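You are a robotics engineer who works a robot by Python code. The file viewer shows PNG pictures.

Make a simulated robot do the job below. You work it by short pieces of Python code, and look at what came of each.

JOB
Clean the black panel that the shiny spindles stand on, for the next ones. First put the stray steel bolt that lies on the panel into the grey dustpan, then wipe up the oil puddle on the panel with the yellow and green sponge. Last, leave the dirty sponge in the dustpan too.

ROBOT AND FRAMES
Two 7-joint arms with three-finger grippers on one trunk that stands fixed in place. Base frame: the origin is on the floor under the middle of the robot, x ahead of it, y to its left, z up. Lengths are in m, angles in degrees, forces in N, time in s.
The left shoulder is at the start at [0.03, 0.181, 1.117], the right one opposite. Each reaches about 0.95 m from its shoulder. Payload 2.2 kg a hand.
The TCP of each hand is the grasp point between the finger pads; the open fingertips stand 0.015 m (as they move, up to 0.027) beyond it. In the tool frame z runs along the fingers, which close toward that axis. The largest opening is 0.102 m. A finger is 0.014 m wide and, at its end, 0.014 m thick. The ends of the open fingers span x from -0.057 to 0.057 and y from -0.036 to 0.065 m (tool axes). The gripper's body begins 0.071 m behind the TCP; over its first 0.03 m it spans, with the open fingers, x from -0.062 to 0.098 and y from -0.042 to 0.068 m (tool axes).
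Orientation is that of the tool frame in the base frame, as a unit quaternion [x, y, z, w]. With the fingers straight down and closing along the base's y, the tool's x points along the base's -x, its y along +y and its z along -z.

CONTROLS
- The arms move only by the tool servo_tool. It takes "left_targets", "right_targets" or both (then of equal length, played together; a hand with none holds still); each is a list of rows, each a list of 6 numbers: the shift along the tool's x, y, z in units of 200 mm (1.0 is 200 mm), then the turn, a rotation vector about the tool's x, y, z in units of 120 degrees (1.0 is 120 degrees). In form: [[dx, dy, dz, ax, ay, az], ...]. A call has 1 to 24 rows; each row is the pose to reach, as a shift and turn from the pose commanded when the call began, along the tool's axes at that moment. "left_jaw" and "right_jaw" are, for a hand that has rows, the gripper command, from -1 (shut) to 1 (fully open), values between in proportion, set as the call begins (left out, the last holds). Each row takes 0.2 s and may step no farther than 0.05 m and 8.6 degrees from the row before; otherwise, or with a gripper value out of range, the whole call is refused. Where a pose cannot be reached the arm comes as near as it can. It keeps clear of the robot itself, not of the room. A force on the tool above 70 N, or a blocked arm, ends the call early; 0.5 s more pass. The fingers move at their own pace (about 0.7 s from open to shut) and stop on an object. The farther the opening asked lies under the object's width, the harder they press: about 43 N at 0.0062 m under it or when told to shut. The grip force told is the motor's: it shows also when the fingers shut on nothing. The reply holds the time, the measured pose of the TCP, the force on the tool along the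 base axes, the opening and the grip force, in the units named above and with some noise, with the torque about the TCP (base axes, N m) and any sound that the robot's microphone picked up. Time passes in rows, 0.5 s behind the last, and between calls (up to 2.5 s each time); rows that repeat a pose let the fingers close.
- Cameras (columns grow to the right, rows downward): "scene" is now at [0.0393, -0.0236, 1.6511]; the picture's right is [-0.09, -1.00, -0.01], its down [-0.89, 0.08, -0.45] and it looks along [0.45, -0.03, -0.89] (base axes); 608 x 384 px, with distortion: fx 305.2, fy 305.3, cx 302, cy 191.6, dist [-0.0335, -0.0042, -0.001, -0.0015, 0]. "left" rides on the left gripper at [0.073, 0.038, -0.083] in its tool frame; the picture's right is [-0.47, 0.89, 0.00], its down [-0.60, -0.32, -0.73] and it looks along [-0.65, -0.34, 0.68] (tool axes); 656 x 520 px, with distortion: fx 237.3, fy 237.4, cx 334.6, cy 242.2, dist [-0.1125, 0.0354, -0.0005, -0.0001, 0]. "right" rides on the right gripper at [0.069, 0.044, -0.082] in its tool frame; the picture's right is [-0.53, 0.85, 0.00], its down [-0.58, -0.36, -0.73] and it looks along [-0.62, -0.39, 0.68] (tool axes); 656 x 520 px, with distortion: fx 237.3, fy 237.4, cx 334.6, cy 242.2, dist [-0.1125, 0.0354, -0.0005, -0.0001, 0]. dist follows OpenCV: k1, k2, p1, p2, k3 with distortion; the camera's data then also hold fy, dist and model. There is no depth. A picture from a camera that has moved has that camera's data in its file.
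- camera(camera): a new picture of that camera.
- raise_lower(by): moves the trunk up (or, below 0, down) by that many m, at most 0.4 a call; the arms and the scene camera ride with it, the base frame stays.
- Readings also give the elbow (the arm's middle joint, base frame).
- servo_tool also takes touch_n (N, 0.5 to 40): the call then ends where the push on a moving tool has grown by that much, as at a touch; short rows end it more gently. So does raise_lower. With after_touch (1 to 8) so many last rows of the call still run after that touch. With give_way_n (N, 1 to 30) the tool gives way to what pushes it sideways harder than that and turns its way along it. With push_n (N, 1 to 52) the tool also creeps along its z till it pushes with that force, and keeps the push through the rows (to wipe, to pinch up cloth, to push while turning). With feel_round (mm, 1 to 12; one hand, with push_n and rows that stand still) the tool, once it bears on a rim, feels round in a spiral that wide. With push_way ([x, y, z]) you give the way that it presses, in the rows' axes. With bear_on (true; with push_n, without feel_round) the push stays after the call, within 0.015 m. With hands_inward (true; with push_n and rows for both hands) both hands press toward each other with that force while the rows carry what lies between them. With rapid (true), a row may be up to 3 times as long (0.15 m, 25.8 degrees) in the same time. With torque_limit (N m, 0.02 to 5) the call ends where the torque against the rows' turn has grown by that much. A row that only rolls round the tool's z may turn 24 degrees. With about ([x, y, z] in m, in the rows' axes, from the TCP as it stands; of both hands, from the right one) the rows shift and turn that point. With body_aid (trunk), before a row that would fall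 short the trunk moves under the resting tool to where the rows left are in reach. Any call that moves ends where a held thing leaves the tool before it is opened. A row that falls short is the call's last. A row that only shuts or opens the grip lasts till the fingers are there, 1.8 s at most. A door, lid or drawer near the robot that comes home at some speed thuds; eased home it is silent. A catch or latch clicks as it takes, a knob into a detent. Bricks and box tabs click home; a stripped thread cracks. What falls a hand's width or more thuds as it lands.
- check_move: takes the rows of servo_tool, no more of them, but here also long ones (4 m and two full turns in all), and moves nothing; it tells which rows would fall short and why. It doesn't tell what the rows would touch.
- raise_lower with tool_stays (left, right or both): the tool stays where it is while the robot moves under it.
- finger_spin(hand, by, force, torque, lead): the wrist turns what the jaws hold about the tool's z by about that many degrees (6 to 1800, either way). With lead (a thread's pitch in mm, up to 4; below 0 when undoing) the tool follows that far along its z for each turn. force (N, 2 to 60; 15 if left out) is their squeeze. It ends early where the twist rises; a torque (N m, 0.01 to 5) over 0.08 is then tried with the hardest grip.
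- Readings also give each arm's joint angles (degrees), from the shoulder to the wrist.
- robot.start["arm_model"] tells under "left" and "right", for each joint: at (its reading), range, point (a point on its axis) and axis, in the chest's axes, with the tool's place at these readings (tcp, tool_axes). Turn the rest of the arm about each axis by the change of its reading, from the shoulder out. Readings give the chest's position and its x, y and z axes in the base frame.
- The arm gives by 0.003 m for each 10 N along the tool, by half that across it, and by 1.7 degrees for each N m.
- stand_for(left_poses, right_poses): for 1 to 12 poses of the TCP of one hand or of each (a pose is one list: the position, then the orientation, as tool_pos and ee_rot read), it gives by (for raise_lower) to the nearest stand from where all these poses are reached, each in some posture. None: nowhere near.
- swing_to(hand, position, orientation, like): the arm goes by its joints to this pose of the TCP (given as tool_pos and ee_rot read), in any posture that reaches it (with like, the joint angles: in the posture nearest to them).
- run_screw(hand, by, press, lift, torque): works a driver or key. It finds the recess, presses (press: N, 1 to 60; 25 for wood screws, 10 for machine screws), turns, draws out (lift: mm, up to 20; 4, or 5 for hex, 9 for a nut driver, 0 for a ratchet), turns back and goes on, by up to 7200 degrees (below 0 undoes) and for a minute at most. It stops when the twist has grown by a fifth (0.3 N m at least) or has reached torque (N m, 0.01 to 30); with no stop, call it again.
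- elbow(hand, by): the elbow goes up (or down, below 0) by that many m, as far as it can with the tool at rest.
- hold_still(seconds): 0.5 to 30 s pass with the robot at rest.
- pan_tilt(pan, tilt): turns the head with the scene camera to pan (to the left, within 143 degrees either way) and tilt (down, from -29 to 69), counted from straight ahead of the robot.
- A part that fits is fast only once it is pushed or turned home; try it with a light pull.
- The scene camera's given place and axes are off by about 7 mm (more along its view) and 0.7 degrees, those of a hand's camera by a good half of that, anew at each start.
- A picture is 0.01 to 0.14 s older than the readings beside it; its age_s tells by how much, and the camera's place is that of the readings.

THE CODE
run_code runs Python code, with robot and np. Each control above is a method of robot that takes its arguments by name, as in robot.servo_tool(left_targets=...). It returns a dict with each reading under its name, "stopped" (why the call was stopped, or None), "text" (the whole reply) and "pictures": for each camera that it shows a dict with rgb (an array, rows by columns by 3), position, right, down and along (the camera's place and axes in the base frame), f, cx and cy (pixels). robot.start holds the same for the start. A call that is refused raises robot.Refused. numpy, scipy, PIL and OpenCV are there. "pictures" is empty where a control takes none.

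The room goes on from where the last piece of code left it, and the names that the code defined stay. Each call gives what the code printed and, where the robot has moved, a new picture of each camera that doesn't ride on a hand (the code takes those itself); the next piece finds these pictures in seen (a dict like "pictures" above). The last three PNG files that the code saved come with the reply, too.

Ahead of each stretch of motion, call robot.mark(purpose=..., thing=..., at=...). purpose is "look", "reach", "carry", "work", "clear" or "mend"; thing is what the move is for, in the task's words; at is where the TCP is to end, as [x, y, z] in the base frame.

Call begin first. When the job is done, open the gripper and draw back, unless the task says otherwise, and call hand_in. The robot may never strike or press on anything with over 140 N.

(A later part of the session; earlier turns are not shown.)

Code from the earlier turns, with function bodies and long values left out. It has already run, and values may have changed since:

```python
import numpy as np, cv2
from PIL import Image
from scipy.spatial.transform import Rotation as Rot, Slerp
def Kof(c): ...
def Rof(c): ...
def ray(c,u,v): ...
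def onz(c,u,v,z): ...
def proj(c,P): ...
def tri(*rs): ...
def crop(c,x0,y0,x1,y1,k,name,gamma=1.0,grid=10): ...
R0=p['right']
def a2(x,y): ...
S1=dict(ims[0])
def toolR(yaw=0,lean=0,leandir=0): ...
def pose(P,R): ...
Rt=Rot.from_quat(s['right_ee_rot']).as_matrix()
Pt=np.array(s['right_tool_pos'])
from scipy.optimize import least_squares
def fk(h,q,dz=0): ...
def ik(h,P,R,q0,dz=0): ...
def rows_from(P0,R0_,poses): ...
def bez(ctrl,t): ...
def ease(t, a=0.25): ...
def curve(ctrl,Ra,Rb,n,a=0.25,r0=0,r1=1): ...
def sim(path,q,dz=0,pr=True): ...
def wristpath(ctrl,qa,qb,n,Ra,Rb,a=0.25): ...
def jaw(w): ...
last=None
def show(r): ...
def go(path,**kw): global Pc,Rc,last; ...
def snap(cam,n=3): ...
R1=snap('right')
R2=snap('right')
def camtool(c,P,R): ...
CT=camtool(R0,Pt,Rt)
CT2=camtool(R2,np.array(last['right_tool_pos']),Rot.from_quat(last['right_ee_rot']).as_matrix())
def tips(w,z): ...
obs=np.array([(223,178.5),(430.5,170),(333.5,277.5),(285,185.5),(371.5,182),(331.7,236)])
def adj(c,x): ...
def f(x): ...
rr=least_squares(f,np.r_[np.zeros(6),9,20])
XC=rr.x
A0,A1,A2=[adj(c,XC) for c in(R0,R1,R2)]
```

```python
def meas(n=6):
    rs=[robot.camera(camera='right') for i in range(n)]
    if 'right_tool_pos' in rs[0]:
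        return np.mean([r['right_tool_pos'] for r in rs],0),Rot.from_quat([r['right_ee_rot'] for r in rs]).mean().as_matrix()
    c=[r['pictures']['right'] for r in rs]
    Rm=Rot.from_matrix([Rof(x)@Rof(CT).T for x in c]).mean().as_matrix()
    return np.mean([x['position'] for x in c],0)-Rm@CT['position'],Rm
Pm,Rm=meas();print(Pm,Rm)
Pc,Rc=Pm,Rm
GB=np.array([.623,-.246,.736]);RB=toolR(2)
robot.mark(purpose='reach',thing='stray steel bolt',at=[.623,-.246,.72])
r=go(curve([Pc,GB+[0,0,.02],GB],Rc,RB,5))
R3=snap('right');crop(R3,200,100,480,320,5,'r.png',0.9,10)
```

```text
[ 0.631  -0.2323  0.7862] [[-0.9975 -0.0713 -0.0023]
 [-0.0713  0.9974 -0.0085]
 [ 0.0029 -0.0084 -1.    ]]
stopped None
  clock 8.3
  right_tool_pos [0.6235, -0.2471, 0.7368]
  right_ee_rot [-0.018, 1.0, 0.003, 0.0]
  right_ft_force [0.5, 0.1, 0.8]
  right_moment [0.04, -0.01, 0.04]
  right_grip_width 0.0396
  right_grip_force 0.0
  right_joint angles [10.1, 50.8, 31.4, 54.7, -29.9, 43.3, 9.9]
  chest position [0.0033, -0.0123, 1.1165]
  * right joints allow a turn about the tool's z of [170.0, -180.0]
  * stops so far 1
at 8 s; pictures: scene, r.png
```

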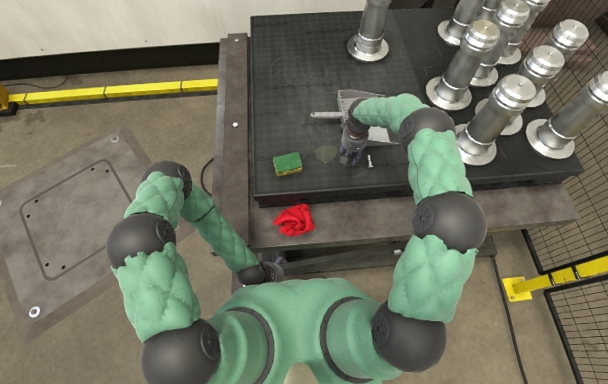

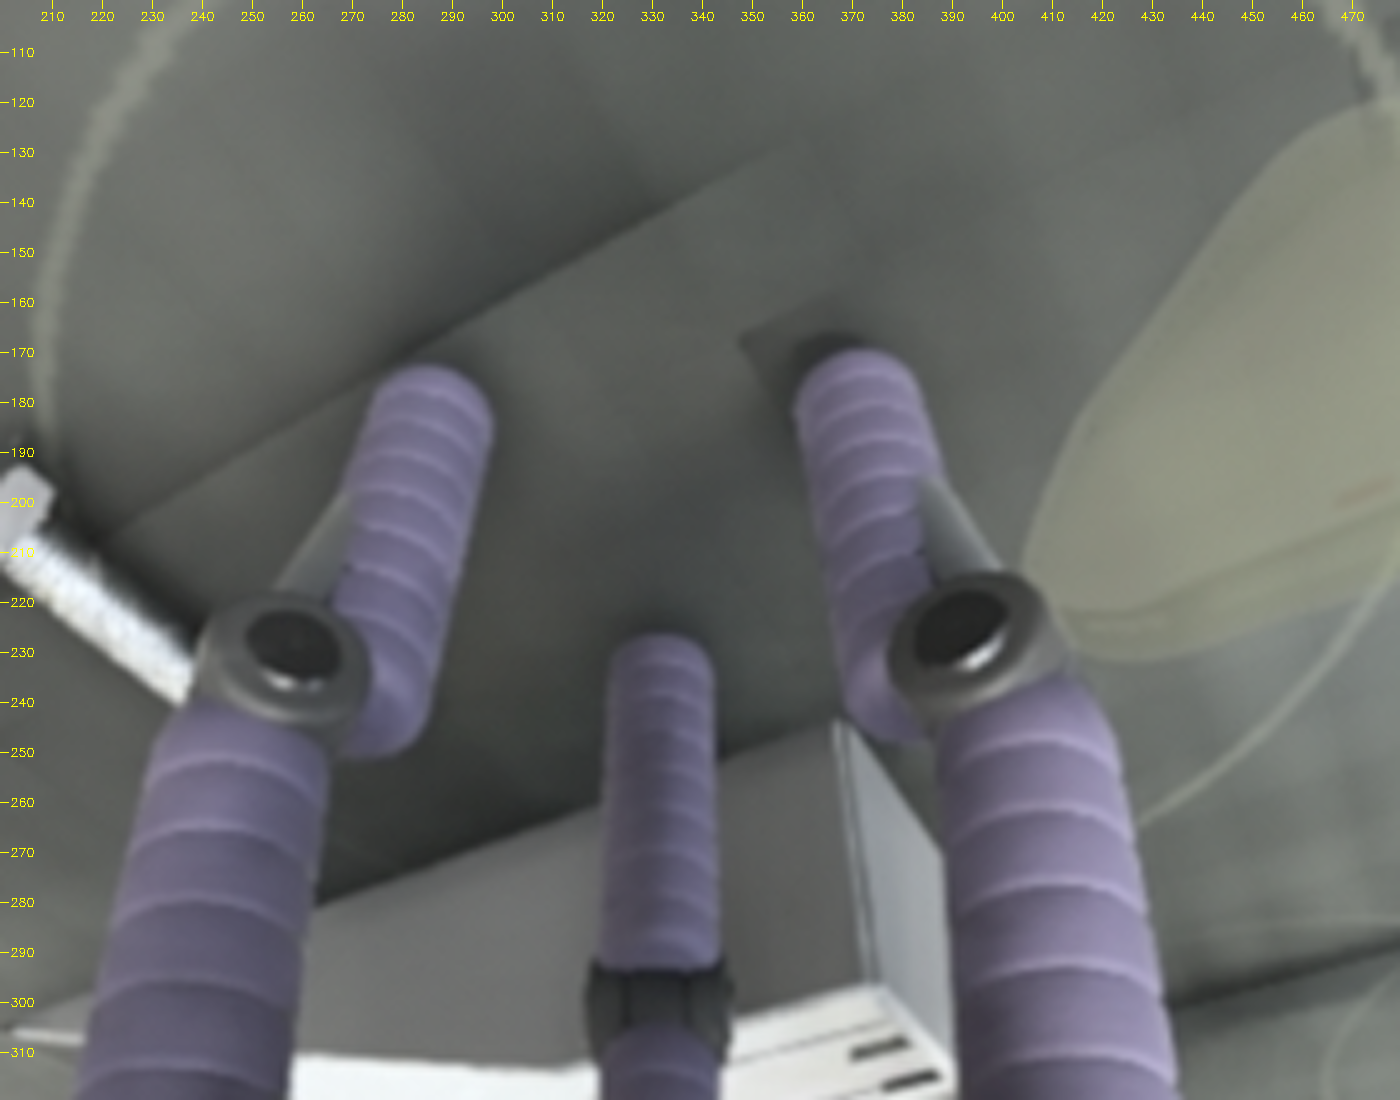

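```python
print(last['text'])
R3b=snap('right');crop(R3b,0,0,656,520,2,'r.png',0.9,40)
S2=snap('scene',5);crop(S2,310,110,420,190,12,'a.png',0.8)
for nm,F in(('raw',lambda c:c),('adj',lambda c:adj(c,XC))):
    a,b=F(R2),F(R3)
    print(nm,'mark',tri(ray(a,324.8,132),ray(b,347,168)))
    print(nm,'pan corner',tri(ray(a,344,203.5),ray(b,367.3,243)))
    print(nm,'pan top',tri(ray(a,345,240),ray(b,374.5,296.5)))
print(R2['position'],R3['position'],R3b['position'])
```

```text
clock: 8.3
left_tool_pos: [0.2423, 0.0337, 0.5732]
left_ee_rot: [-0.122, 0.979, -0.164, 0.021]
left_ft_force: [-0.4, -0.1, 0.1]
left_moment: [-0.01, 0.0, -0.02]
left_grip_width: 0.1
left_grip_force: 0.0
left_joint angles: [14.4, 69.7, 34.4, 107.6, -0.4, -36.6, -0.7]
left_elbow: [0.366, 0.2562, 1.0691]
right_tool_pos: [0.6235, -0.2471, 0.7368]
right_ee_rot: [-0.018, 1.0, 0.003, 0.0]
right_ft_force: [0.5, 0.1, 0.8]
right_moment: [0.04, -0.01, 0.04]
right_grip_width: 0.0396
right_grip_force: 0.0
right_joint angles: [10.1, 50.8, 31.4, 54.7, -29.9, 43.3, 9.9]
right_elbow: [0.3627, -0.2737, 1.1953]
right joints allow a turn about the tool's z of: [170.0, -180.0]
trunk travel left (down, up): [-0.201, 0.339]
chest position: [0.0033, -0.0123, 1.1165]
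chest axes: [[1.0, 0.0, -0.0026], [0.0, 1.0, 0.01], [0.0026, -0.01, 0.9999]]
head pan, tilt: [-5.0, 63.1]
stops so far: 1
raw mark (array([ 0.6149, -0.2334,  0.6975]), [0.0012442926739258077, 0.0012442926739257565])
raw pan corner (array([ 0.6819, -0.2513,  0.6933]), [0.0009885723234380188, 0.0009885723234379213])
raw pan top (array([ 0.6798, -0.2504,  0.7417]), [0.000969560352221403, 0.0009695603522214046])
adj mark (array([ 0.6132, -0.229 ,  0.7047]), [0.0012843783367101165, 0.001284378336710077])
adj pan corner (array([ 0.68  , -0.247 ,  0.7008]), [0.001032397551750926, 0.0010323975517509494])
adj pan top (array([ 0.6778, -0.2461,  0.7492]), [0.001011286554209525, 0.0010112865542095037])
[ 0.5592 -0.1926  0.868 ] [ 0.5524 -0.2068  0.8186] [ 0.5524 -0.2068  0.8186]
at 8 s; pictures: r.png, a.png
```

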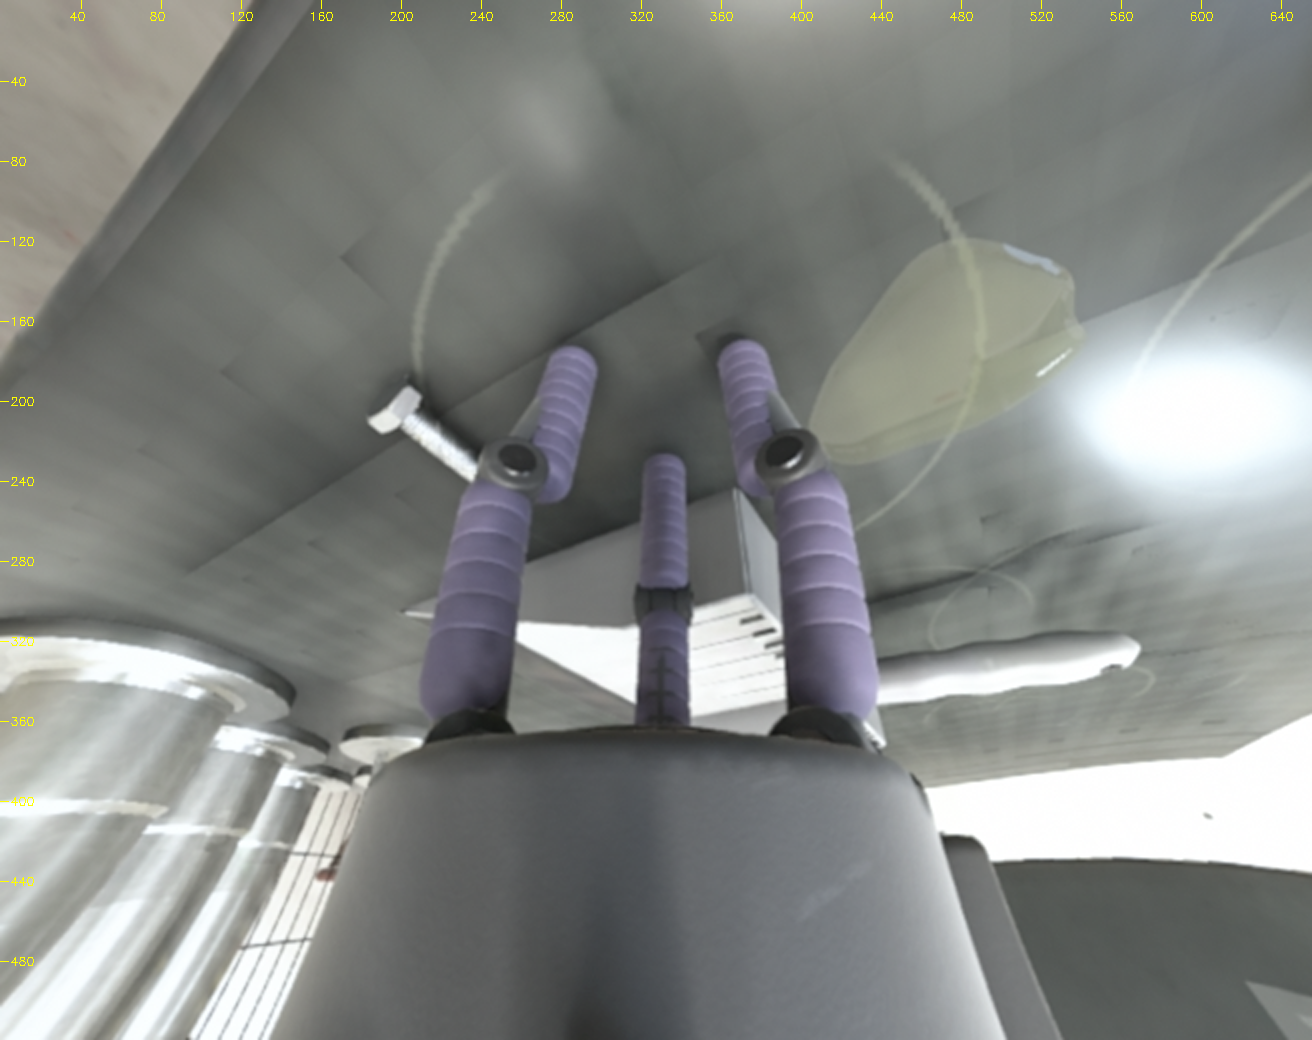

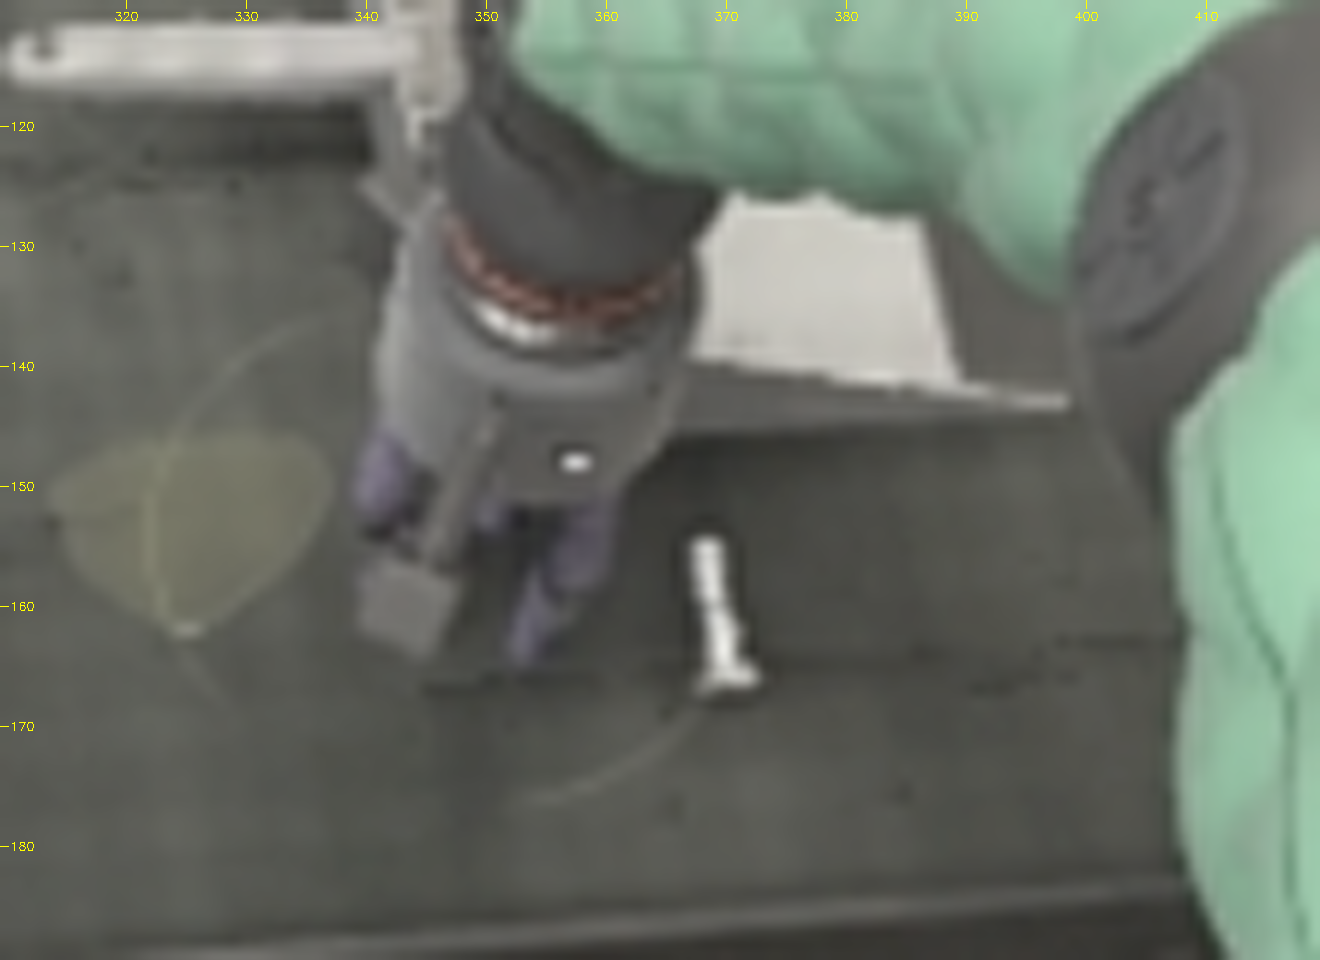

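```python
def ortho(c,z,x0=.52,x1=.76,y0=-.40,y1=-.08,res=.0004):
    xs=np.arange(x1,x0,-res);ys=np.arange(y1,y0,-res)
    X,Y=np.meshgrid(xs,ys,indexing='ij');P=np.c_[X.ravel(),Y.ravel(),np.full(X.size,z)]
    Q=(P-c['position'])@Rof(c);x=Q[:,0]/Q[:,2];y=Q[:,1]/Q[:,2];r2=x*x+y*y;k1,k2,p1,p2,k3=c['dist']
    g=1+k1*r2+k2*r2*r2;u=(x*g+2*p1*x*y+p2*(r2+2*x*x))*c['f']+c['cx'];v=(y*g+p1*(r2+2*y*y)+2*p2*x*y)*c['fy']+c['cy']
    u[Q[:,2]<=0]=-10
    im=cv2.remap(c['rgb'],u.reshape(X.shape).astype(np.float32),v.reshape(X.shape).astype(np.float32),cv2.INTER_CUBIC)
    return im
def orthoshow(c,z,name,x0=.52,x1=.76,y0=-.40,y1=-.08,res=.00025,gamma=1,pts=()):
    im=ortho(c,z,x0,x1,y0,y1,res);im=np.ascontiguousarray(((im/255.)**gamma*255).astype(np.uint8))
    for x in np.arange(np.ceil(x0*50)/50,x1,.02):
        Y=int((x1-x)/res);cv2.putText(im,'%.2f'%x,(2,Y+4),0,.45,(255,255,0),1)
        for y in np.arange(np.ceil(y0*50)/50,y1,.02): cv2.drawMarker(im,(int((y1-y)/res),Y),(255,255,0),0,5,1)
    for y in np.arange(np.ceil(y0*50)/50,y1,.02): cv2.putText(im,'%.2f'%y,(int((y1-y)/res)-20,14),0,.45,(255,255,0),1)
    for q in pts: cv2.circle(im,(int((y1-q[1])/res),int((x1-q[0])/res)),int(.007/res),(255,0,0),1)
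    Image.fromarray(im).save(name)
A3=adj(R3b,XC)
for (x0,x1,y0,y1) in[(.55,.585,-.37,-.28),(.61,.70,-.175,-.11),(.58,.66,-.17,-.08)]:
    for z in(.694,.698,.702,.706,.710):
        a,b=[cv2.cvtColor(ortho(c,z,x0,x1,y0,y1),cv2.COLOR_RGB2GRAY).astype(np.float32) for c in(A2,A3)]
        a,b=[cv2.GaussianBlur(i,(0,0),2)-cv2.GaussianBlur(i,(0,0),8) for i in(a,b)]
        m=cv2.matchTemplate(a,b[15:-15,15:-15],cv2.TM_CCOEFF_NORMED);i,j=np.unravel_index(m.argmax(),m.shape)
        print(z,(i-15)*.4,(j-15)*.4,m.max().round(2))
orthoshow(A3,.709,'a.png');orthoshow(A2,.709,'b.png');orthoshow(S2,.709,'c.png')
```

```text
0.694 1.2000000000000002 -3.6 0.96
0.698 0.8 -2.8000000000000003 0.91
0.702 0.4 -2.0 0.78
0.706 0.0 -1.6 0.58
0.71 -6.0 6.0 0.45
0.694 2.0 -1.2000000000000002 0.44
0.698 2.0 -1.2000000000000002 0.44
0.702 1.2000000000000002 -2.0 0.45
0.706 0.4 -2.8000000000000003 0.46
0.71 -0.8 -3.6 0.45
0.694 3.6 -6.0 0.4
0.698 3.6 -6.0 0.38
0.702 4.0 -6.0 0.37
0.706 4.0 -6.0 0.36
0.71 4.0 -6.0 0.34
at 8 s; pictures: a.png, b.png, c.png
```

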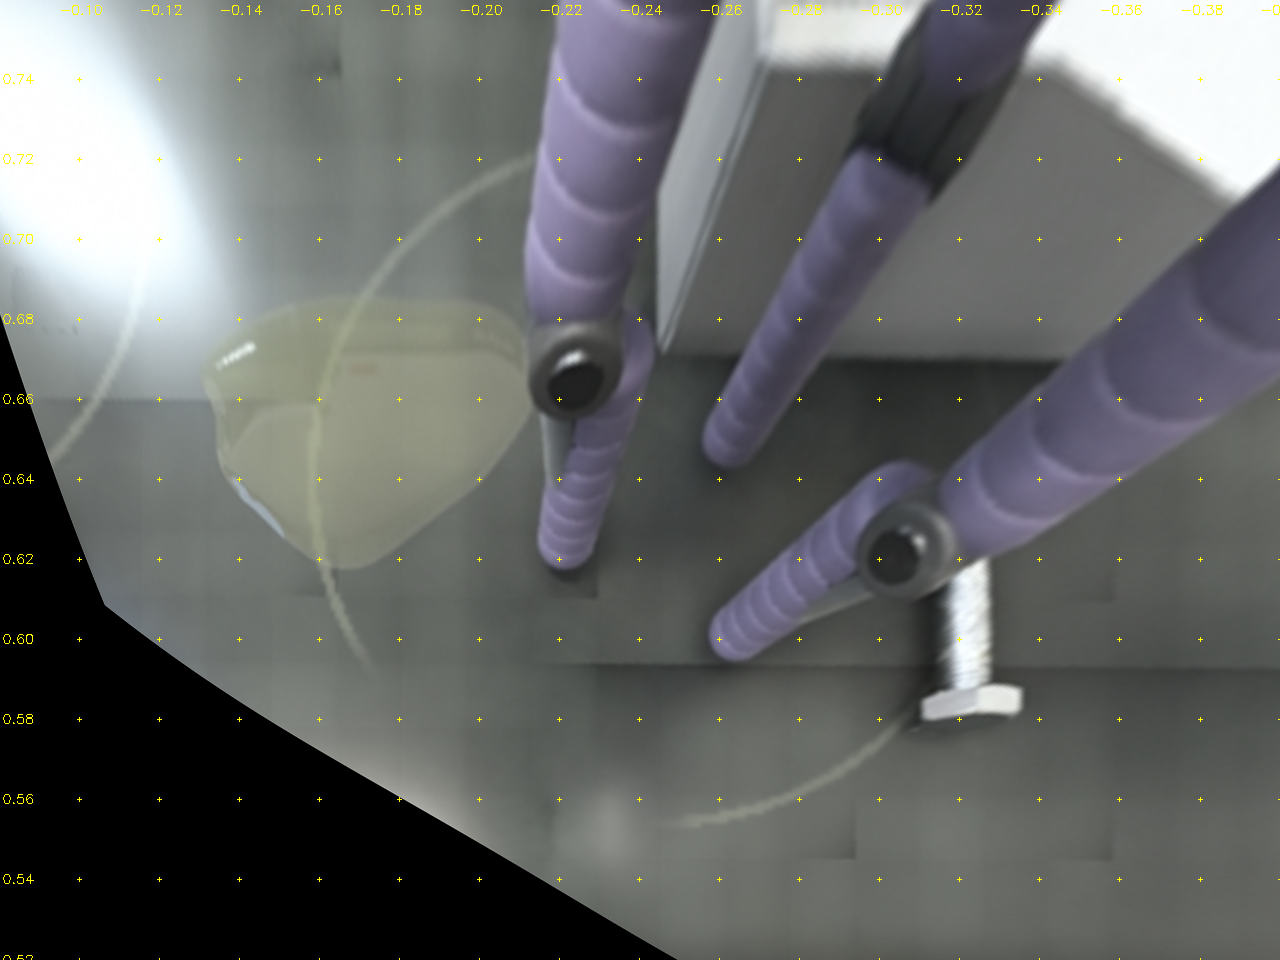

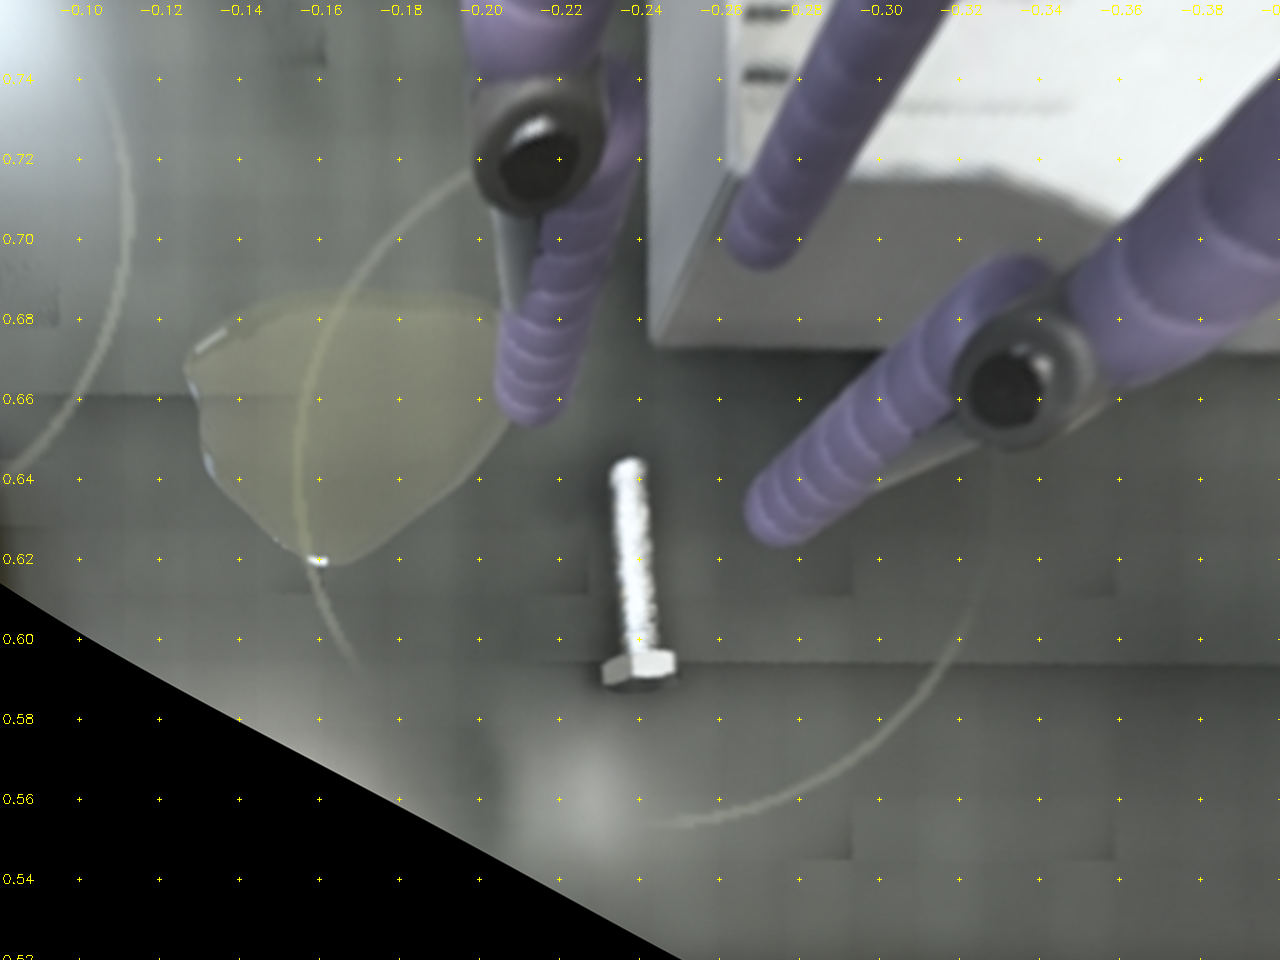

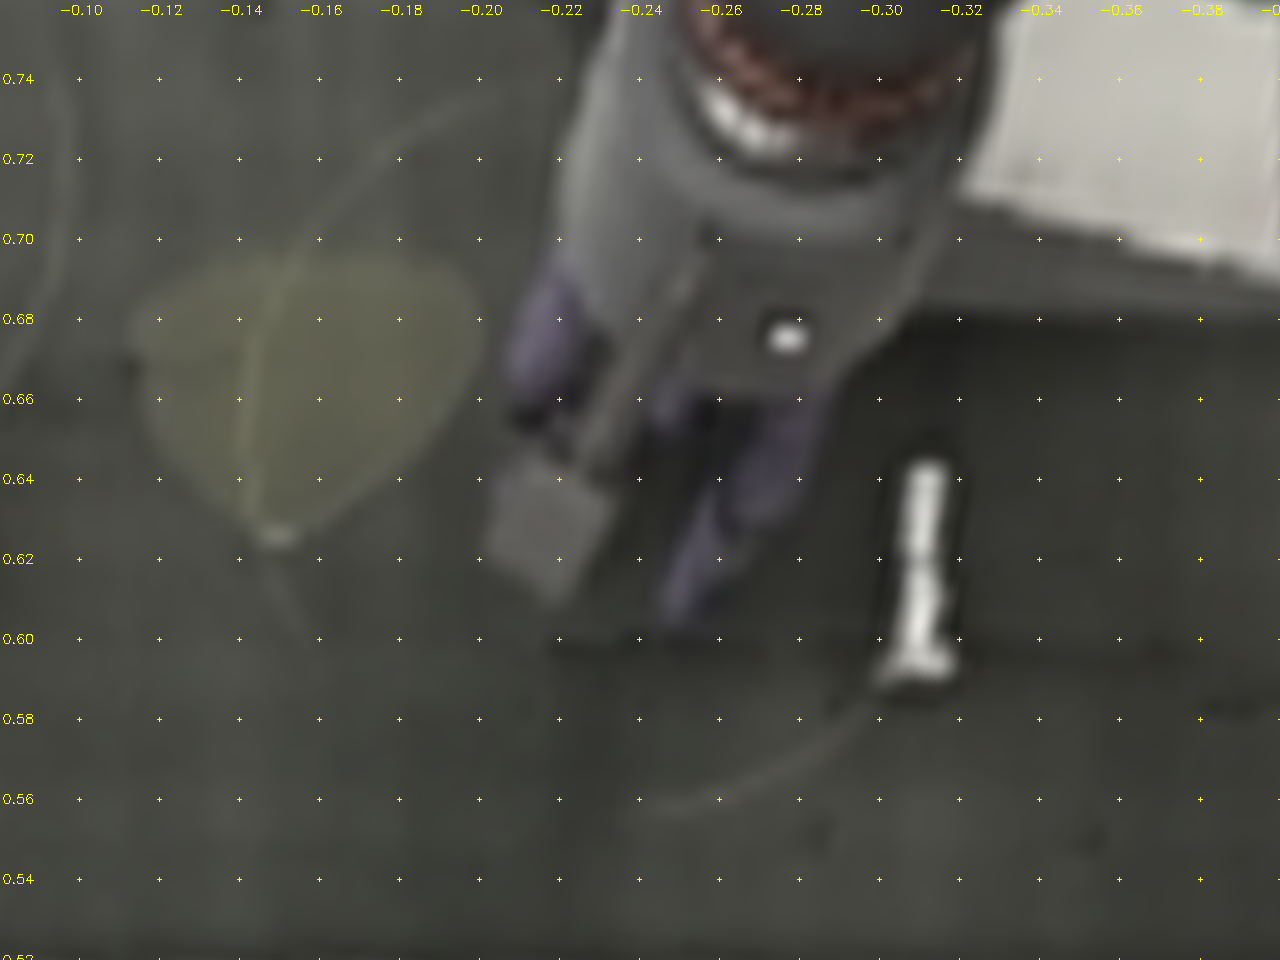

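```python
ZP=0.700
h0,t0=onz(A2,294.5,116.7,ZP+.008),onz(A2,334,173.5,ZP+.005)
h1=h0+onz(S2,370,166.3,ZP+.008)-onz(S1,348.3,165.8,ZP+.008);t1=t0+onz(S2,368.3,154.2,ZP+.005)-onz(S1,344.8,153.3,ZP+.005)
print(h0,t0,h1,t1,onz(A3,197,204,ZP+.008))
Pc=np.array([.6232,-.2465,.7365])
GB=np.array([.613,-.327,.752]);RB=toolR(-1)
robot.mark(purpose='reach',thing='stray steel bolt',at=[.613,-.327,.728])
r=go(curve([Pc,Pc+[0,0,.035],GB+[0,.01,.025],GB],Rc,RB,7,a=.3))
R4=snap('right');A4=adj(R4,XC);crop(R4,200,80,480,300,5,'r.png',0.9,10)
orthoshow(A4,.707,'a.png',.55,.70,-.42,-.24,.00016,pts=Pc+tips(.0396,0)@Rc.T)
```

```text
[ 0.593  -0.2396  0.708 ] [ 0.6459 -0.238   0.705 ] [ 0.5838 -0.3168  0.708 ] [ 0.6339 -0.3234  0.705 ] [ 0.584  -0.3231  0.708 ]
stopped None
  clock 10.1
  right_tool_pos [0.6127, -0.3271, 0.7496]
  right_ee_rot [0.007, 1.0, 0.0, 0.0]
  right_ft_force [0.3, 0.5, -0.4]
  right_moment [0.04, 0.0, -0.03]
  right_grip_width 0.0396
  right_grip_force 0.1
  right_joint angles [16.6, 47.3, 30.0, 56.2, -29.0, 44.0, 4.8]
  chest position [0.0033, -0.0125, 1.1165]
  * right joints allow a turn about the tool's z of [170.0, -170.0]
  * stops so far 1
at 10 s; pictures: scene, r.png, a.png
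```

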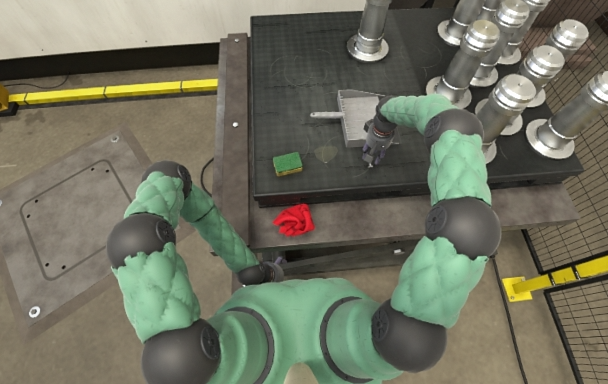

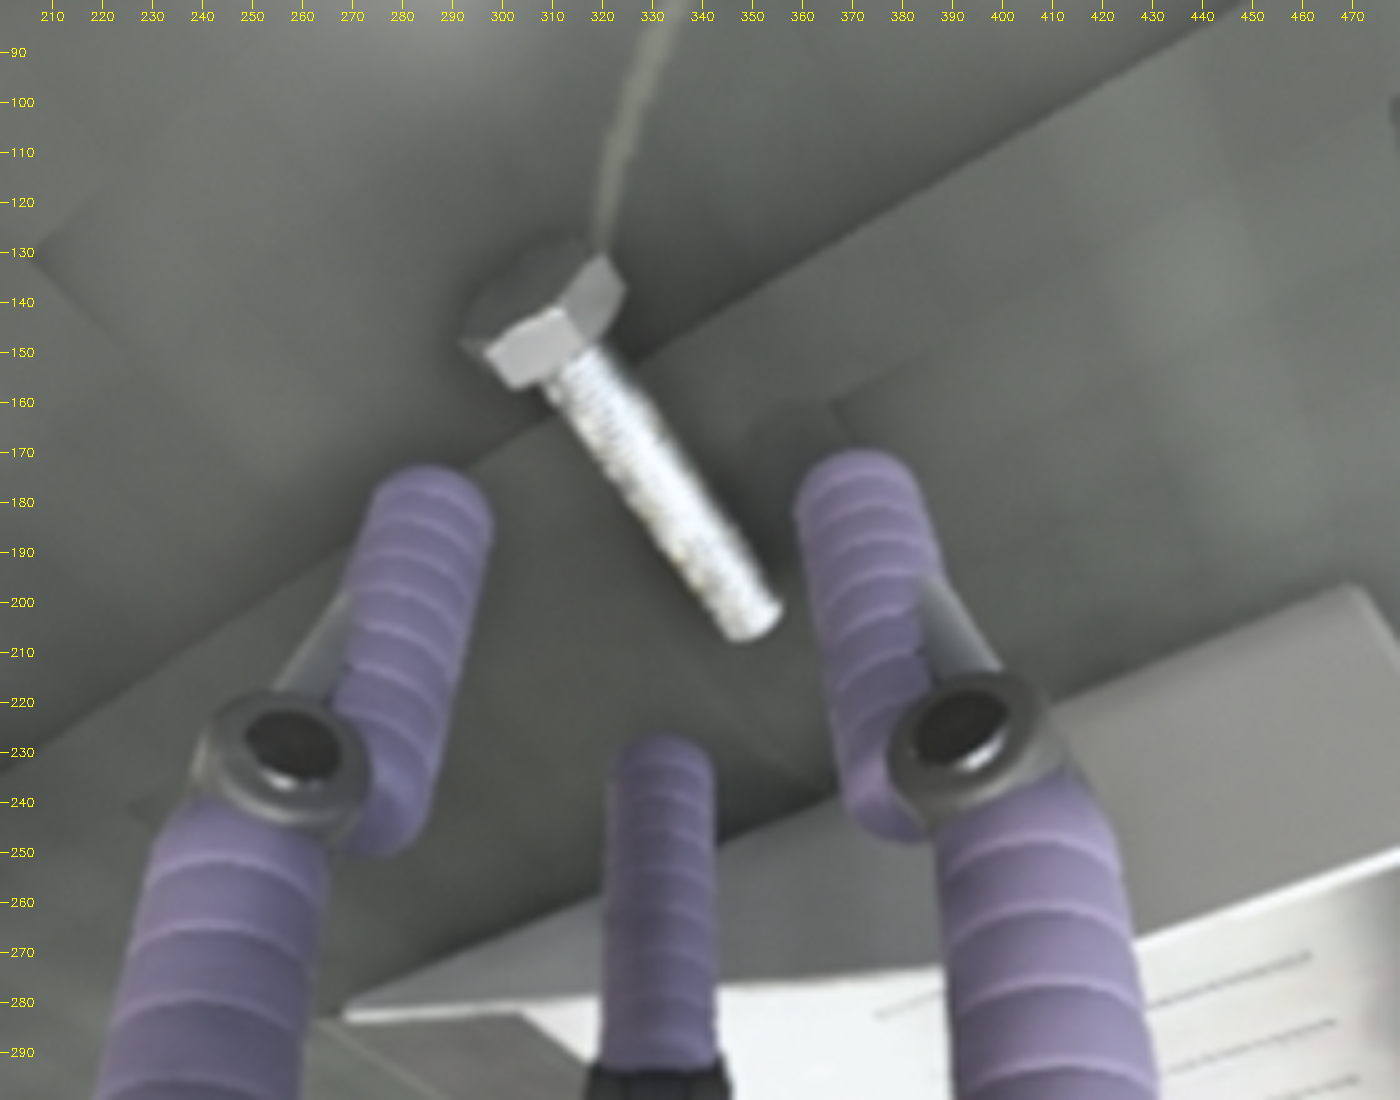

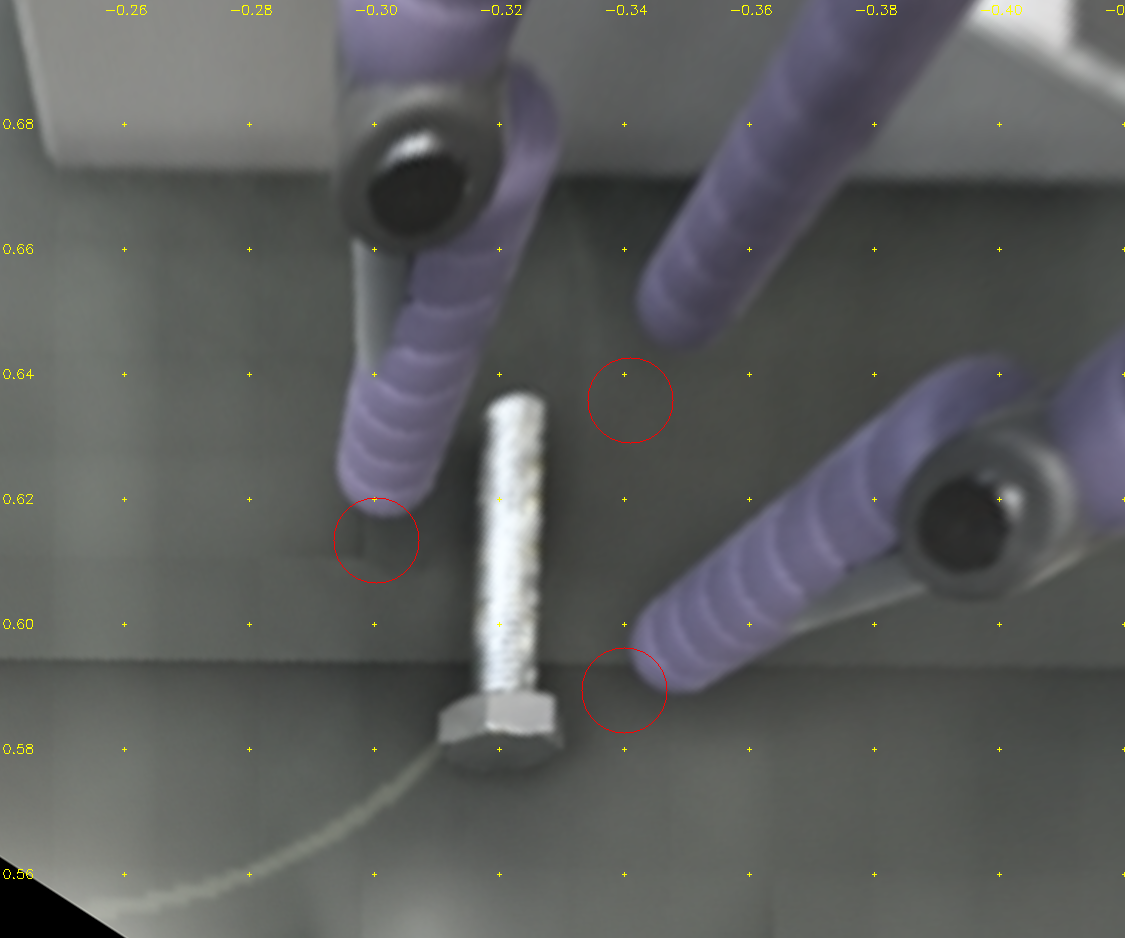

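```python
RB=toolR(-2)
zs=[.747,.742,.738,.735,.733,.731,.729,.727,.725,.723,.721,.719,.717]
path=[(np.array([.612,-.326,z]),RB) for z in zs]
r=go(path,touch_n=2.5)
R5=snap('right');crop(R5,200,80,480,300,5,'r.png',0.9,10)
```

```text
stopped stopped in row 10 (right hand): the force on the tool changed by as much as was asked; the commanded pose now lies on the row's line, as far along as the tool got
  clock 12.5
  right_tool_pos [0.6104, -0.3245, 0.7261]
  right_ee_rot [0.017, 1.0, 0.0, 0.0]
  right_ft_force [0.4, 0.2, -0.1]
  right_moment [0.02, 0.0, 0.0]
  right_grip_width 0.0396
  right_grip_force 0.1
  right_joint angles [17.3, 49.9, 30.2, 54.6, -29.6, 42.7, 6.1]
  chest position [0.0032, -0.0125, 1.1164]
  * right joints allow a turn about the tool's z of [170.0, -180.0]
  * stops so far 1
  * stopped in row 10 (right hand) the force on the tool changed by as much as was asked; the commanded pose now lies on the row's line, as far along as the tool got
at 13 s; pictures: scene, r.png
```

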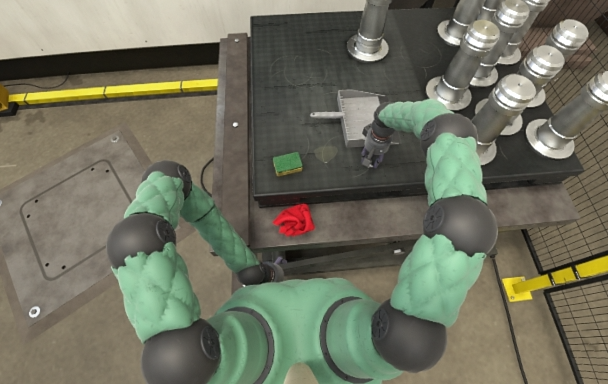

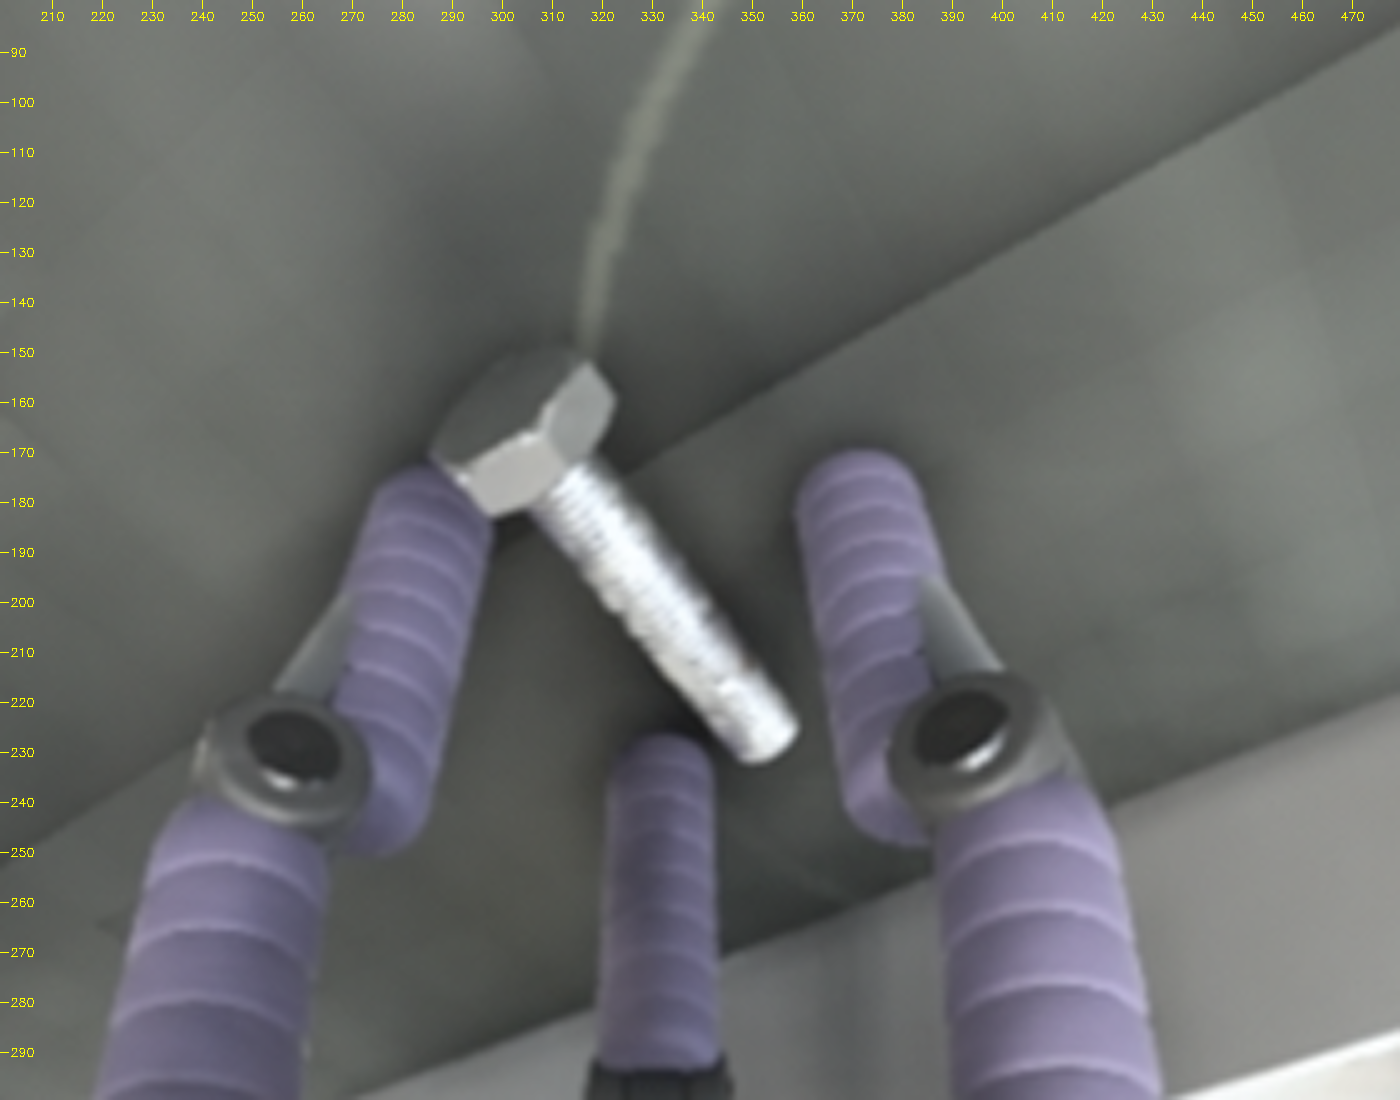

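```python
Pc=np.array([.6115,-.3255,.7261]);Rc=RB
r=go([(Pc+[0,0,.0003],Rc)]*2,right_jaw=jaw(.013))
R6=snap('right');crop(R6,200,80,480,300,5,'r.png',0.9,10)
```

```text
stopped None
  clock 13.9
  right_tool_pos [0.6107, -0.3242, 0.7263]
  right_ee_rot [0.015, 1.0, 0.001, 0.0]
  right_ft_force [-0.5, -0.4, 0.0]
  right_moment [-0.02, -0.01, -0.02]
  right_grip_width 0.0135
  right_grip_force 20.6
  right_joint angles [17.3, 50.0, 30.1, 54.5, -29.3, 42.9, 5.8]
  chest position [0.0033, -0.0125, 1.1165]
  * right joints allow a turn about the tool's z of [170.0, -180.0]
  * stops so far 1
at 14 s; pictures: scene, r.png
```

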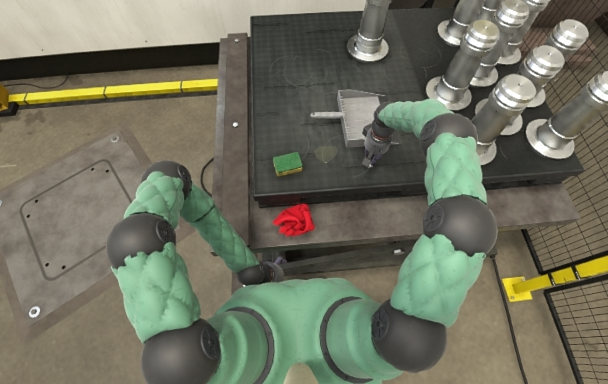

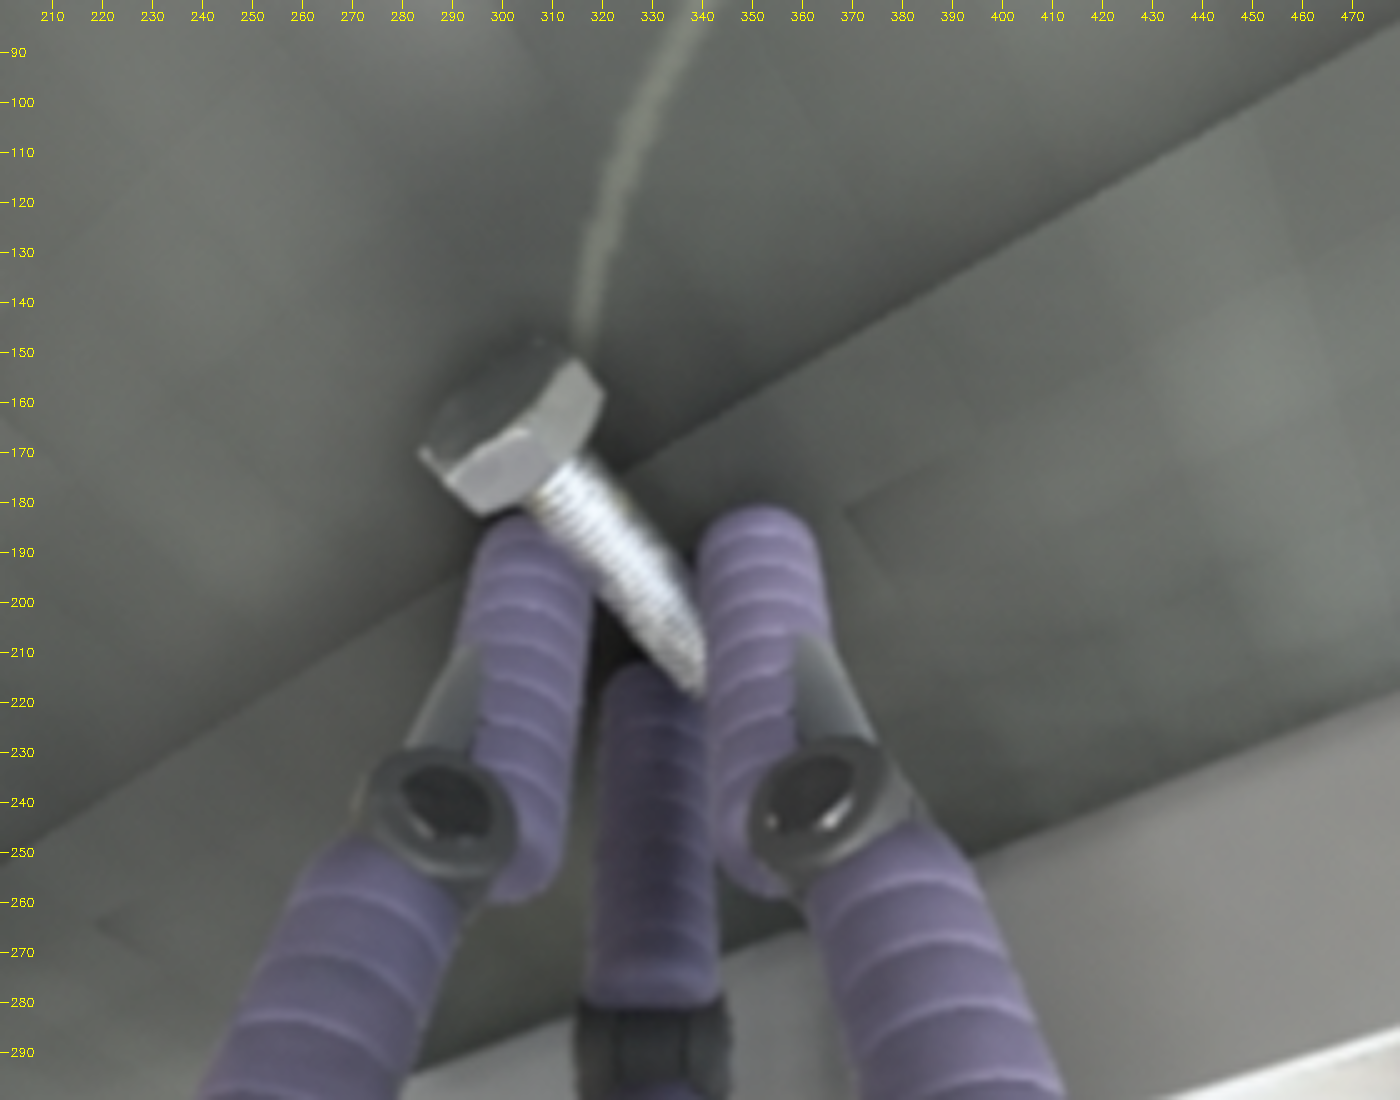

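```python
def handpts(w,extra=None):
    r_=w/2+.007;zt=.0265 if w<.05 else .0265-(w-.05)/.052*.0115;P=[]
    for a in np.radians([-30,90,210]):
        e=np.array([np.cos(a),np.sin(a),0])
        for z in np.linspace(zt-.007,zt-.045,6): P.append(np.r_[e*r_+[0,0,z],.007])
        P.append(np.r_[e*(r_+.008)+[0,0,zt-.047],.009])
    for x in np.linspace(-.062,.098,9):
        for y in np.linspace(-.042,.068,6):
            for z in(-.071,-.10,-.13): P.append([x,y,z,0])
    P=np.array(P)
    return P if extra is None else np.r_[P,extra]
pan=[]
for y in np.arange(-.247,-.446,-.003):
    h=.049 if y>-.30 else .049-(-.30-y)/.145*.041
    for z in np.arange(h,0,-.004): pan+=[[.680,y,ZP+z],[.915,y,ZP+z]]
for x in np.arange(.68,.916,.003):
    for z in np.arange(.05,0,-.004): pan.append([x,-.247,ZP+z])
    for y in(-.252,-.257,-.262): pan.append([x,y,ZP+.05])
for y in np.arange(-.247,-.115,.003):
    for a in np.arange(0,6.28,.5): pan.append([.80+.013*np.cos(a),y,.74+(y+.247)/.125*.017+.013*np.sin(a)])
from scipy.spatial import cKDTree
pan=np.array(pan);PT=cKDTree(pan)
def clear(path,H,q=None):
    pr=(Pc,Rc);q=np.array(last['right_joint angles']) if q is None else q
    for P,R in path:
        W=H[:,:3]@R.T+P;d=PT.query(W)[0]-H[:,3];q,e,er=ik('right',np.array(P),R,q);pt=fk('right',q)[0]
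        print(np.array(P),'pan %.3f floor %.3f step %.3f %.1f'%(d.min(),(W[:,2]-H[:,3]).min()-ZP,np.linalg.norm(P-pr[0]),np.degrees(Rot.from_matrix(R@pr[1].T).magnitude())),q.round(0),round(e,1),np.linalg.norm(pt[5]-pt[1]).round(3));pr=(P,R)
bolt=np.array([[x,.004,.0195,.005] for x in np.linspace(-.025,.02,6)]+[[.028,.004,.0195,.009]])
RP=toolR(-80,33,-5);GP=np.array([.82,-.328,.752])
path=curve([Pc,[.60,-.325,.85],[.80,-.328,.85],GP],Rc,RP,17,r0=.10,r1=.97)
clear(path+[(GP-[0,0,.018],RP)],handpts(.0135,bolt))
print(robot.check_move(right_targets=rows_from(Pc,Rc,path+[(GP-[0,0,.025],RP)]))['text'])
```

```text
[ 0.6113 -0.3255  0.7291] pan 0.039 floor 0.001 step 0.003 0.0 [ 18.  51.  29.  54. -28.  43.   4.] 0.0 0.62
[ 0.611  -0.3255  0.7374] pan 0.039 floor 0.009 step 0.008 0.0 [ 18.  50.  29.  54. -28.  44.   4.] 0.0 0.617
[ 0.6121 -0.3254  0.7511] pan 0.038 floor 0.023 step 0.014 0.0 [ 17.  48.  29.  55. -28.  44.   4.] 0.0 0.615
[ 0.6174 -0.3255  0.7696] pan 0.033 floor 0.040 step 0.019 4.6 [ 17.  46.  30.  56. -26.  44.   7.] 0.0 0.611
[ 0.6296 -0.3256  0.7893] pan 0.033 floor 0.059 step 0.023 7.5 [ 17.  44.  30.  57. -23.  43.  11.] 0.0 0.61
[ 0.6472 -0.3258  0.8046] pan 0.040 floor 0.074 step 0.023 7.5 [ 17.  43.  29.  56. -20.  41.  16.] 0.0 0.614
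[ 0.6681 -0.3261  0.815 ] pan 0.044 floor 0.084 step 0.023 7.5 [ 17.  44.  28.  54. -18.  40.  21.] 0.0 0.622
[ 0.6908 -0.3264  0.8208] pan 0.041 floor 0.089 step 0.023 7.5 [ 16.  46.  27.  51. -17.  39.  26.] 0.0 0.632
[ 0.7141 -0.3267  0.8226] pan 0.047 floor 0.091 step 0.023 7.5 [ 16.  48.  26.  48. -15.  38.  32.] 0.0 0.643
[ 0.7374 -0.327   0.8205] pan 0.054 floor 0.089 step 0.023 7.5 [ 16.  52.  25.  44. -15.  36.  38.] 0.0 0.654
[ 0.76   -0.3273  0.8146] pan 0.049 floor 0.084 step 0.023 7.5 [ 16.  55.  24.  40. -15.  34.  45.] 0.0 0.665
[ 0.7811 -0.3276  0.8045] pan 0.042 floor 0.075 step 0.023 7.5 [ 16.  60.  23.  36. -16.  32.  53.] 0.0 0.676
[ 0.7994 -0.3278  0.7902] pan 0.034 floor 0.061 step 0.023 7.5 [ 15.  65.  21.  31. -18.  30.  61.] 0.0 0.686
[ 0.8111 -0.3279  0.775 ] pan 0.030 floor 0.046 step 0.019 6.2 [ 15.  69.  21.  27. -20.  28.  69.] 0.0 0.693
[ 0.817  -0.328   0.7626] pan 0.030 floor 0.034 step 0.014 4.4 [ 15.  71.  21.  25. -23.  27.  75.] 0.0 0.697
[ 0.8194 -0.328   0.7547] pan 0.030 floor 0.026 step 0.008 0.7 [ 16.  73.  20.  23. -23.  27.  75.] 0.0 0.7
[ 0.82  -0.328  0.752] pan 0.028 floor 0.023 step 0.003 0.0 [ 16.  74.  19.  23. -22.  27.  75.] 0.0 0.702
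[ 0.82  -0.328  0.734] pan 0.011 floor 0.005 step 0.018 0.0 [ 16.  78.  17.  21. -22.  27.  74.] 0.0 0.706
every row is in reach
at 14 s; pictures: scene
```

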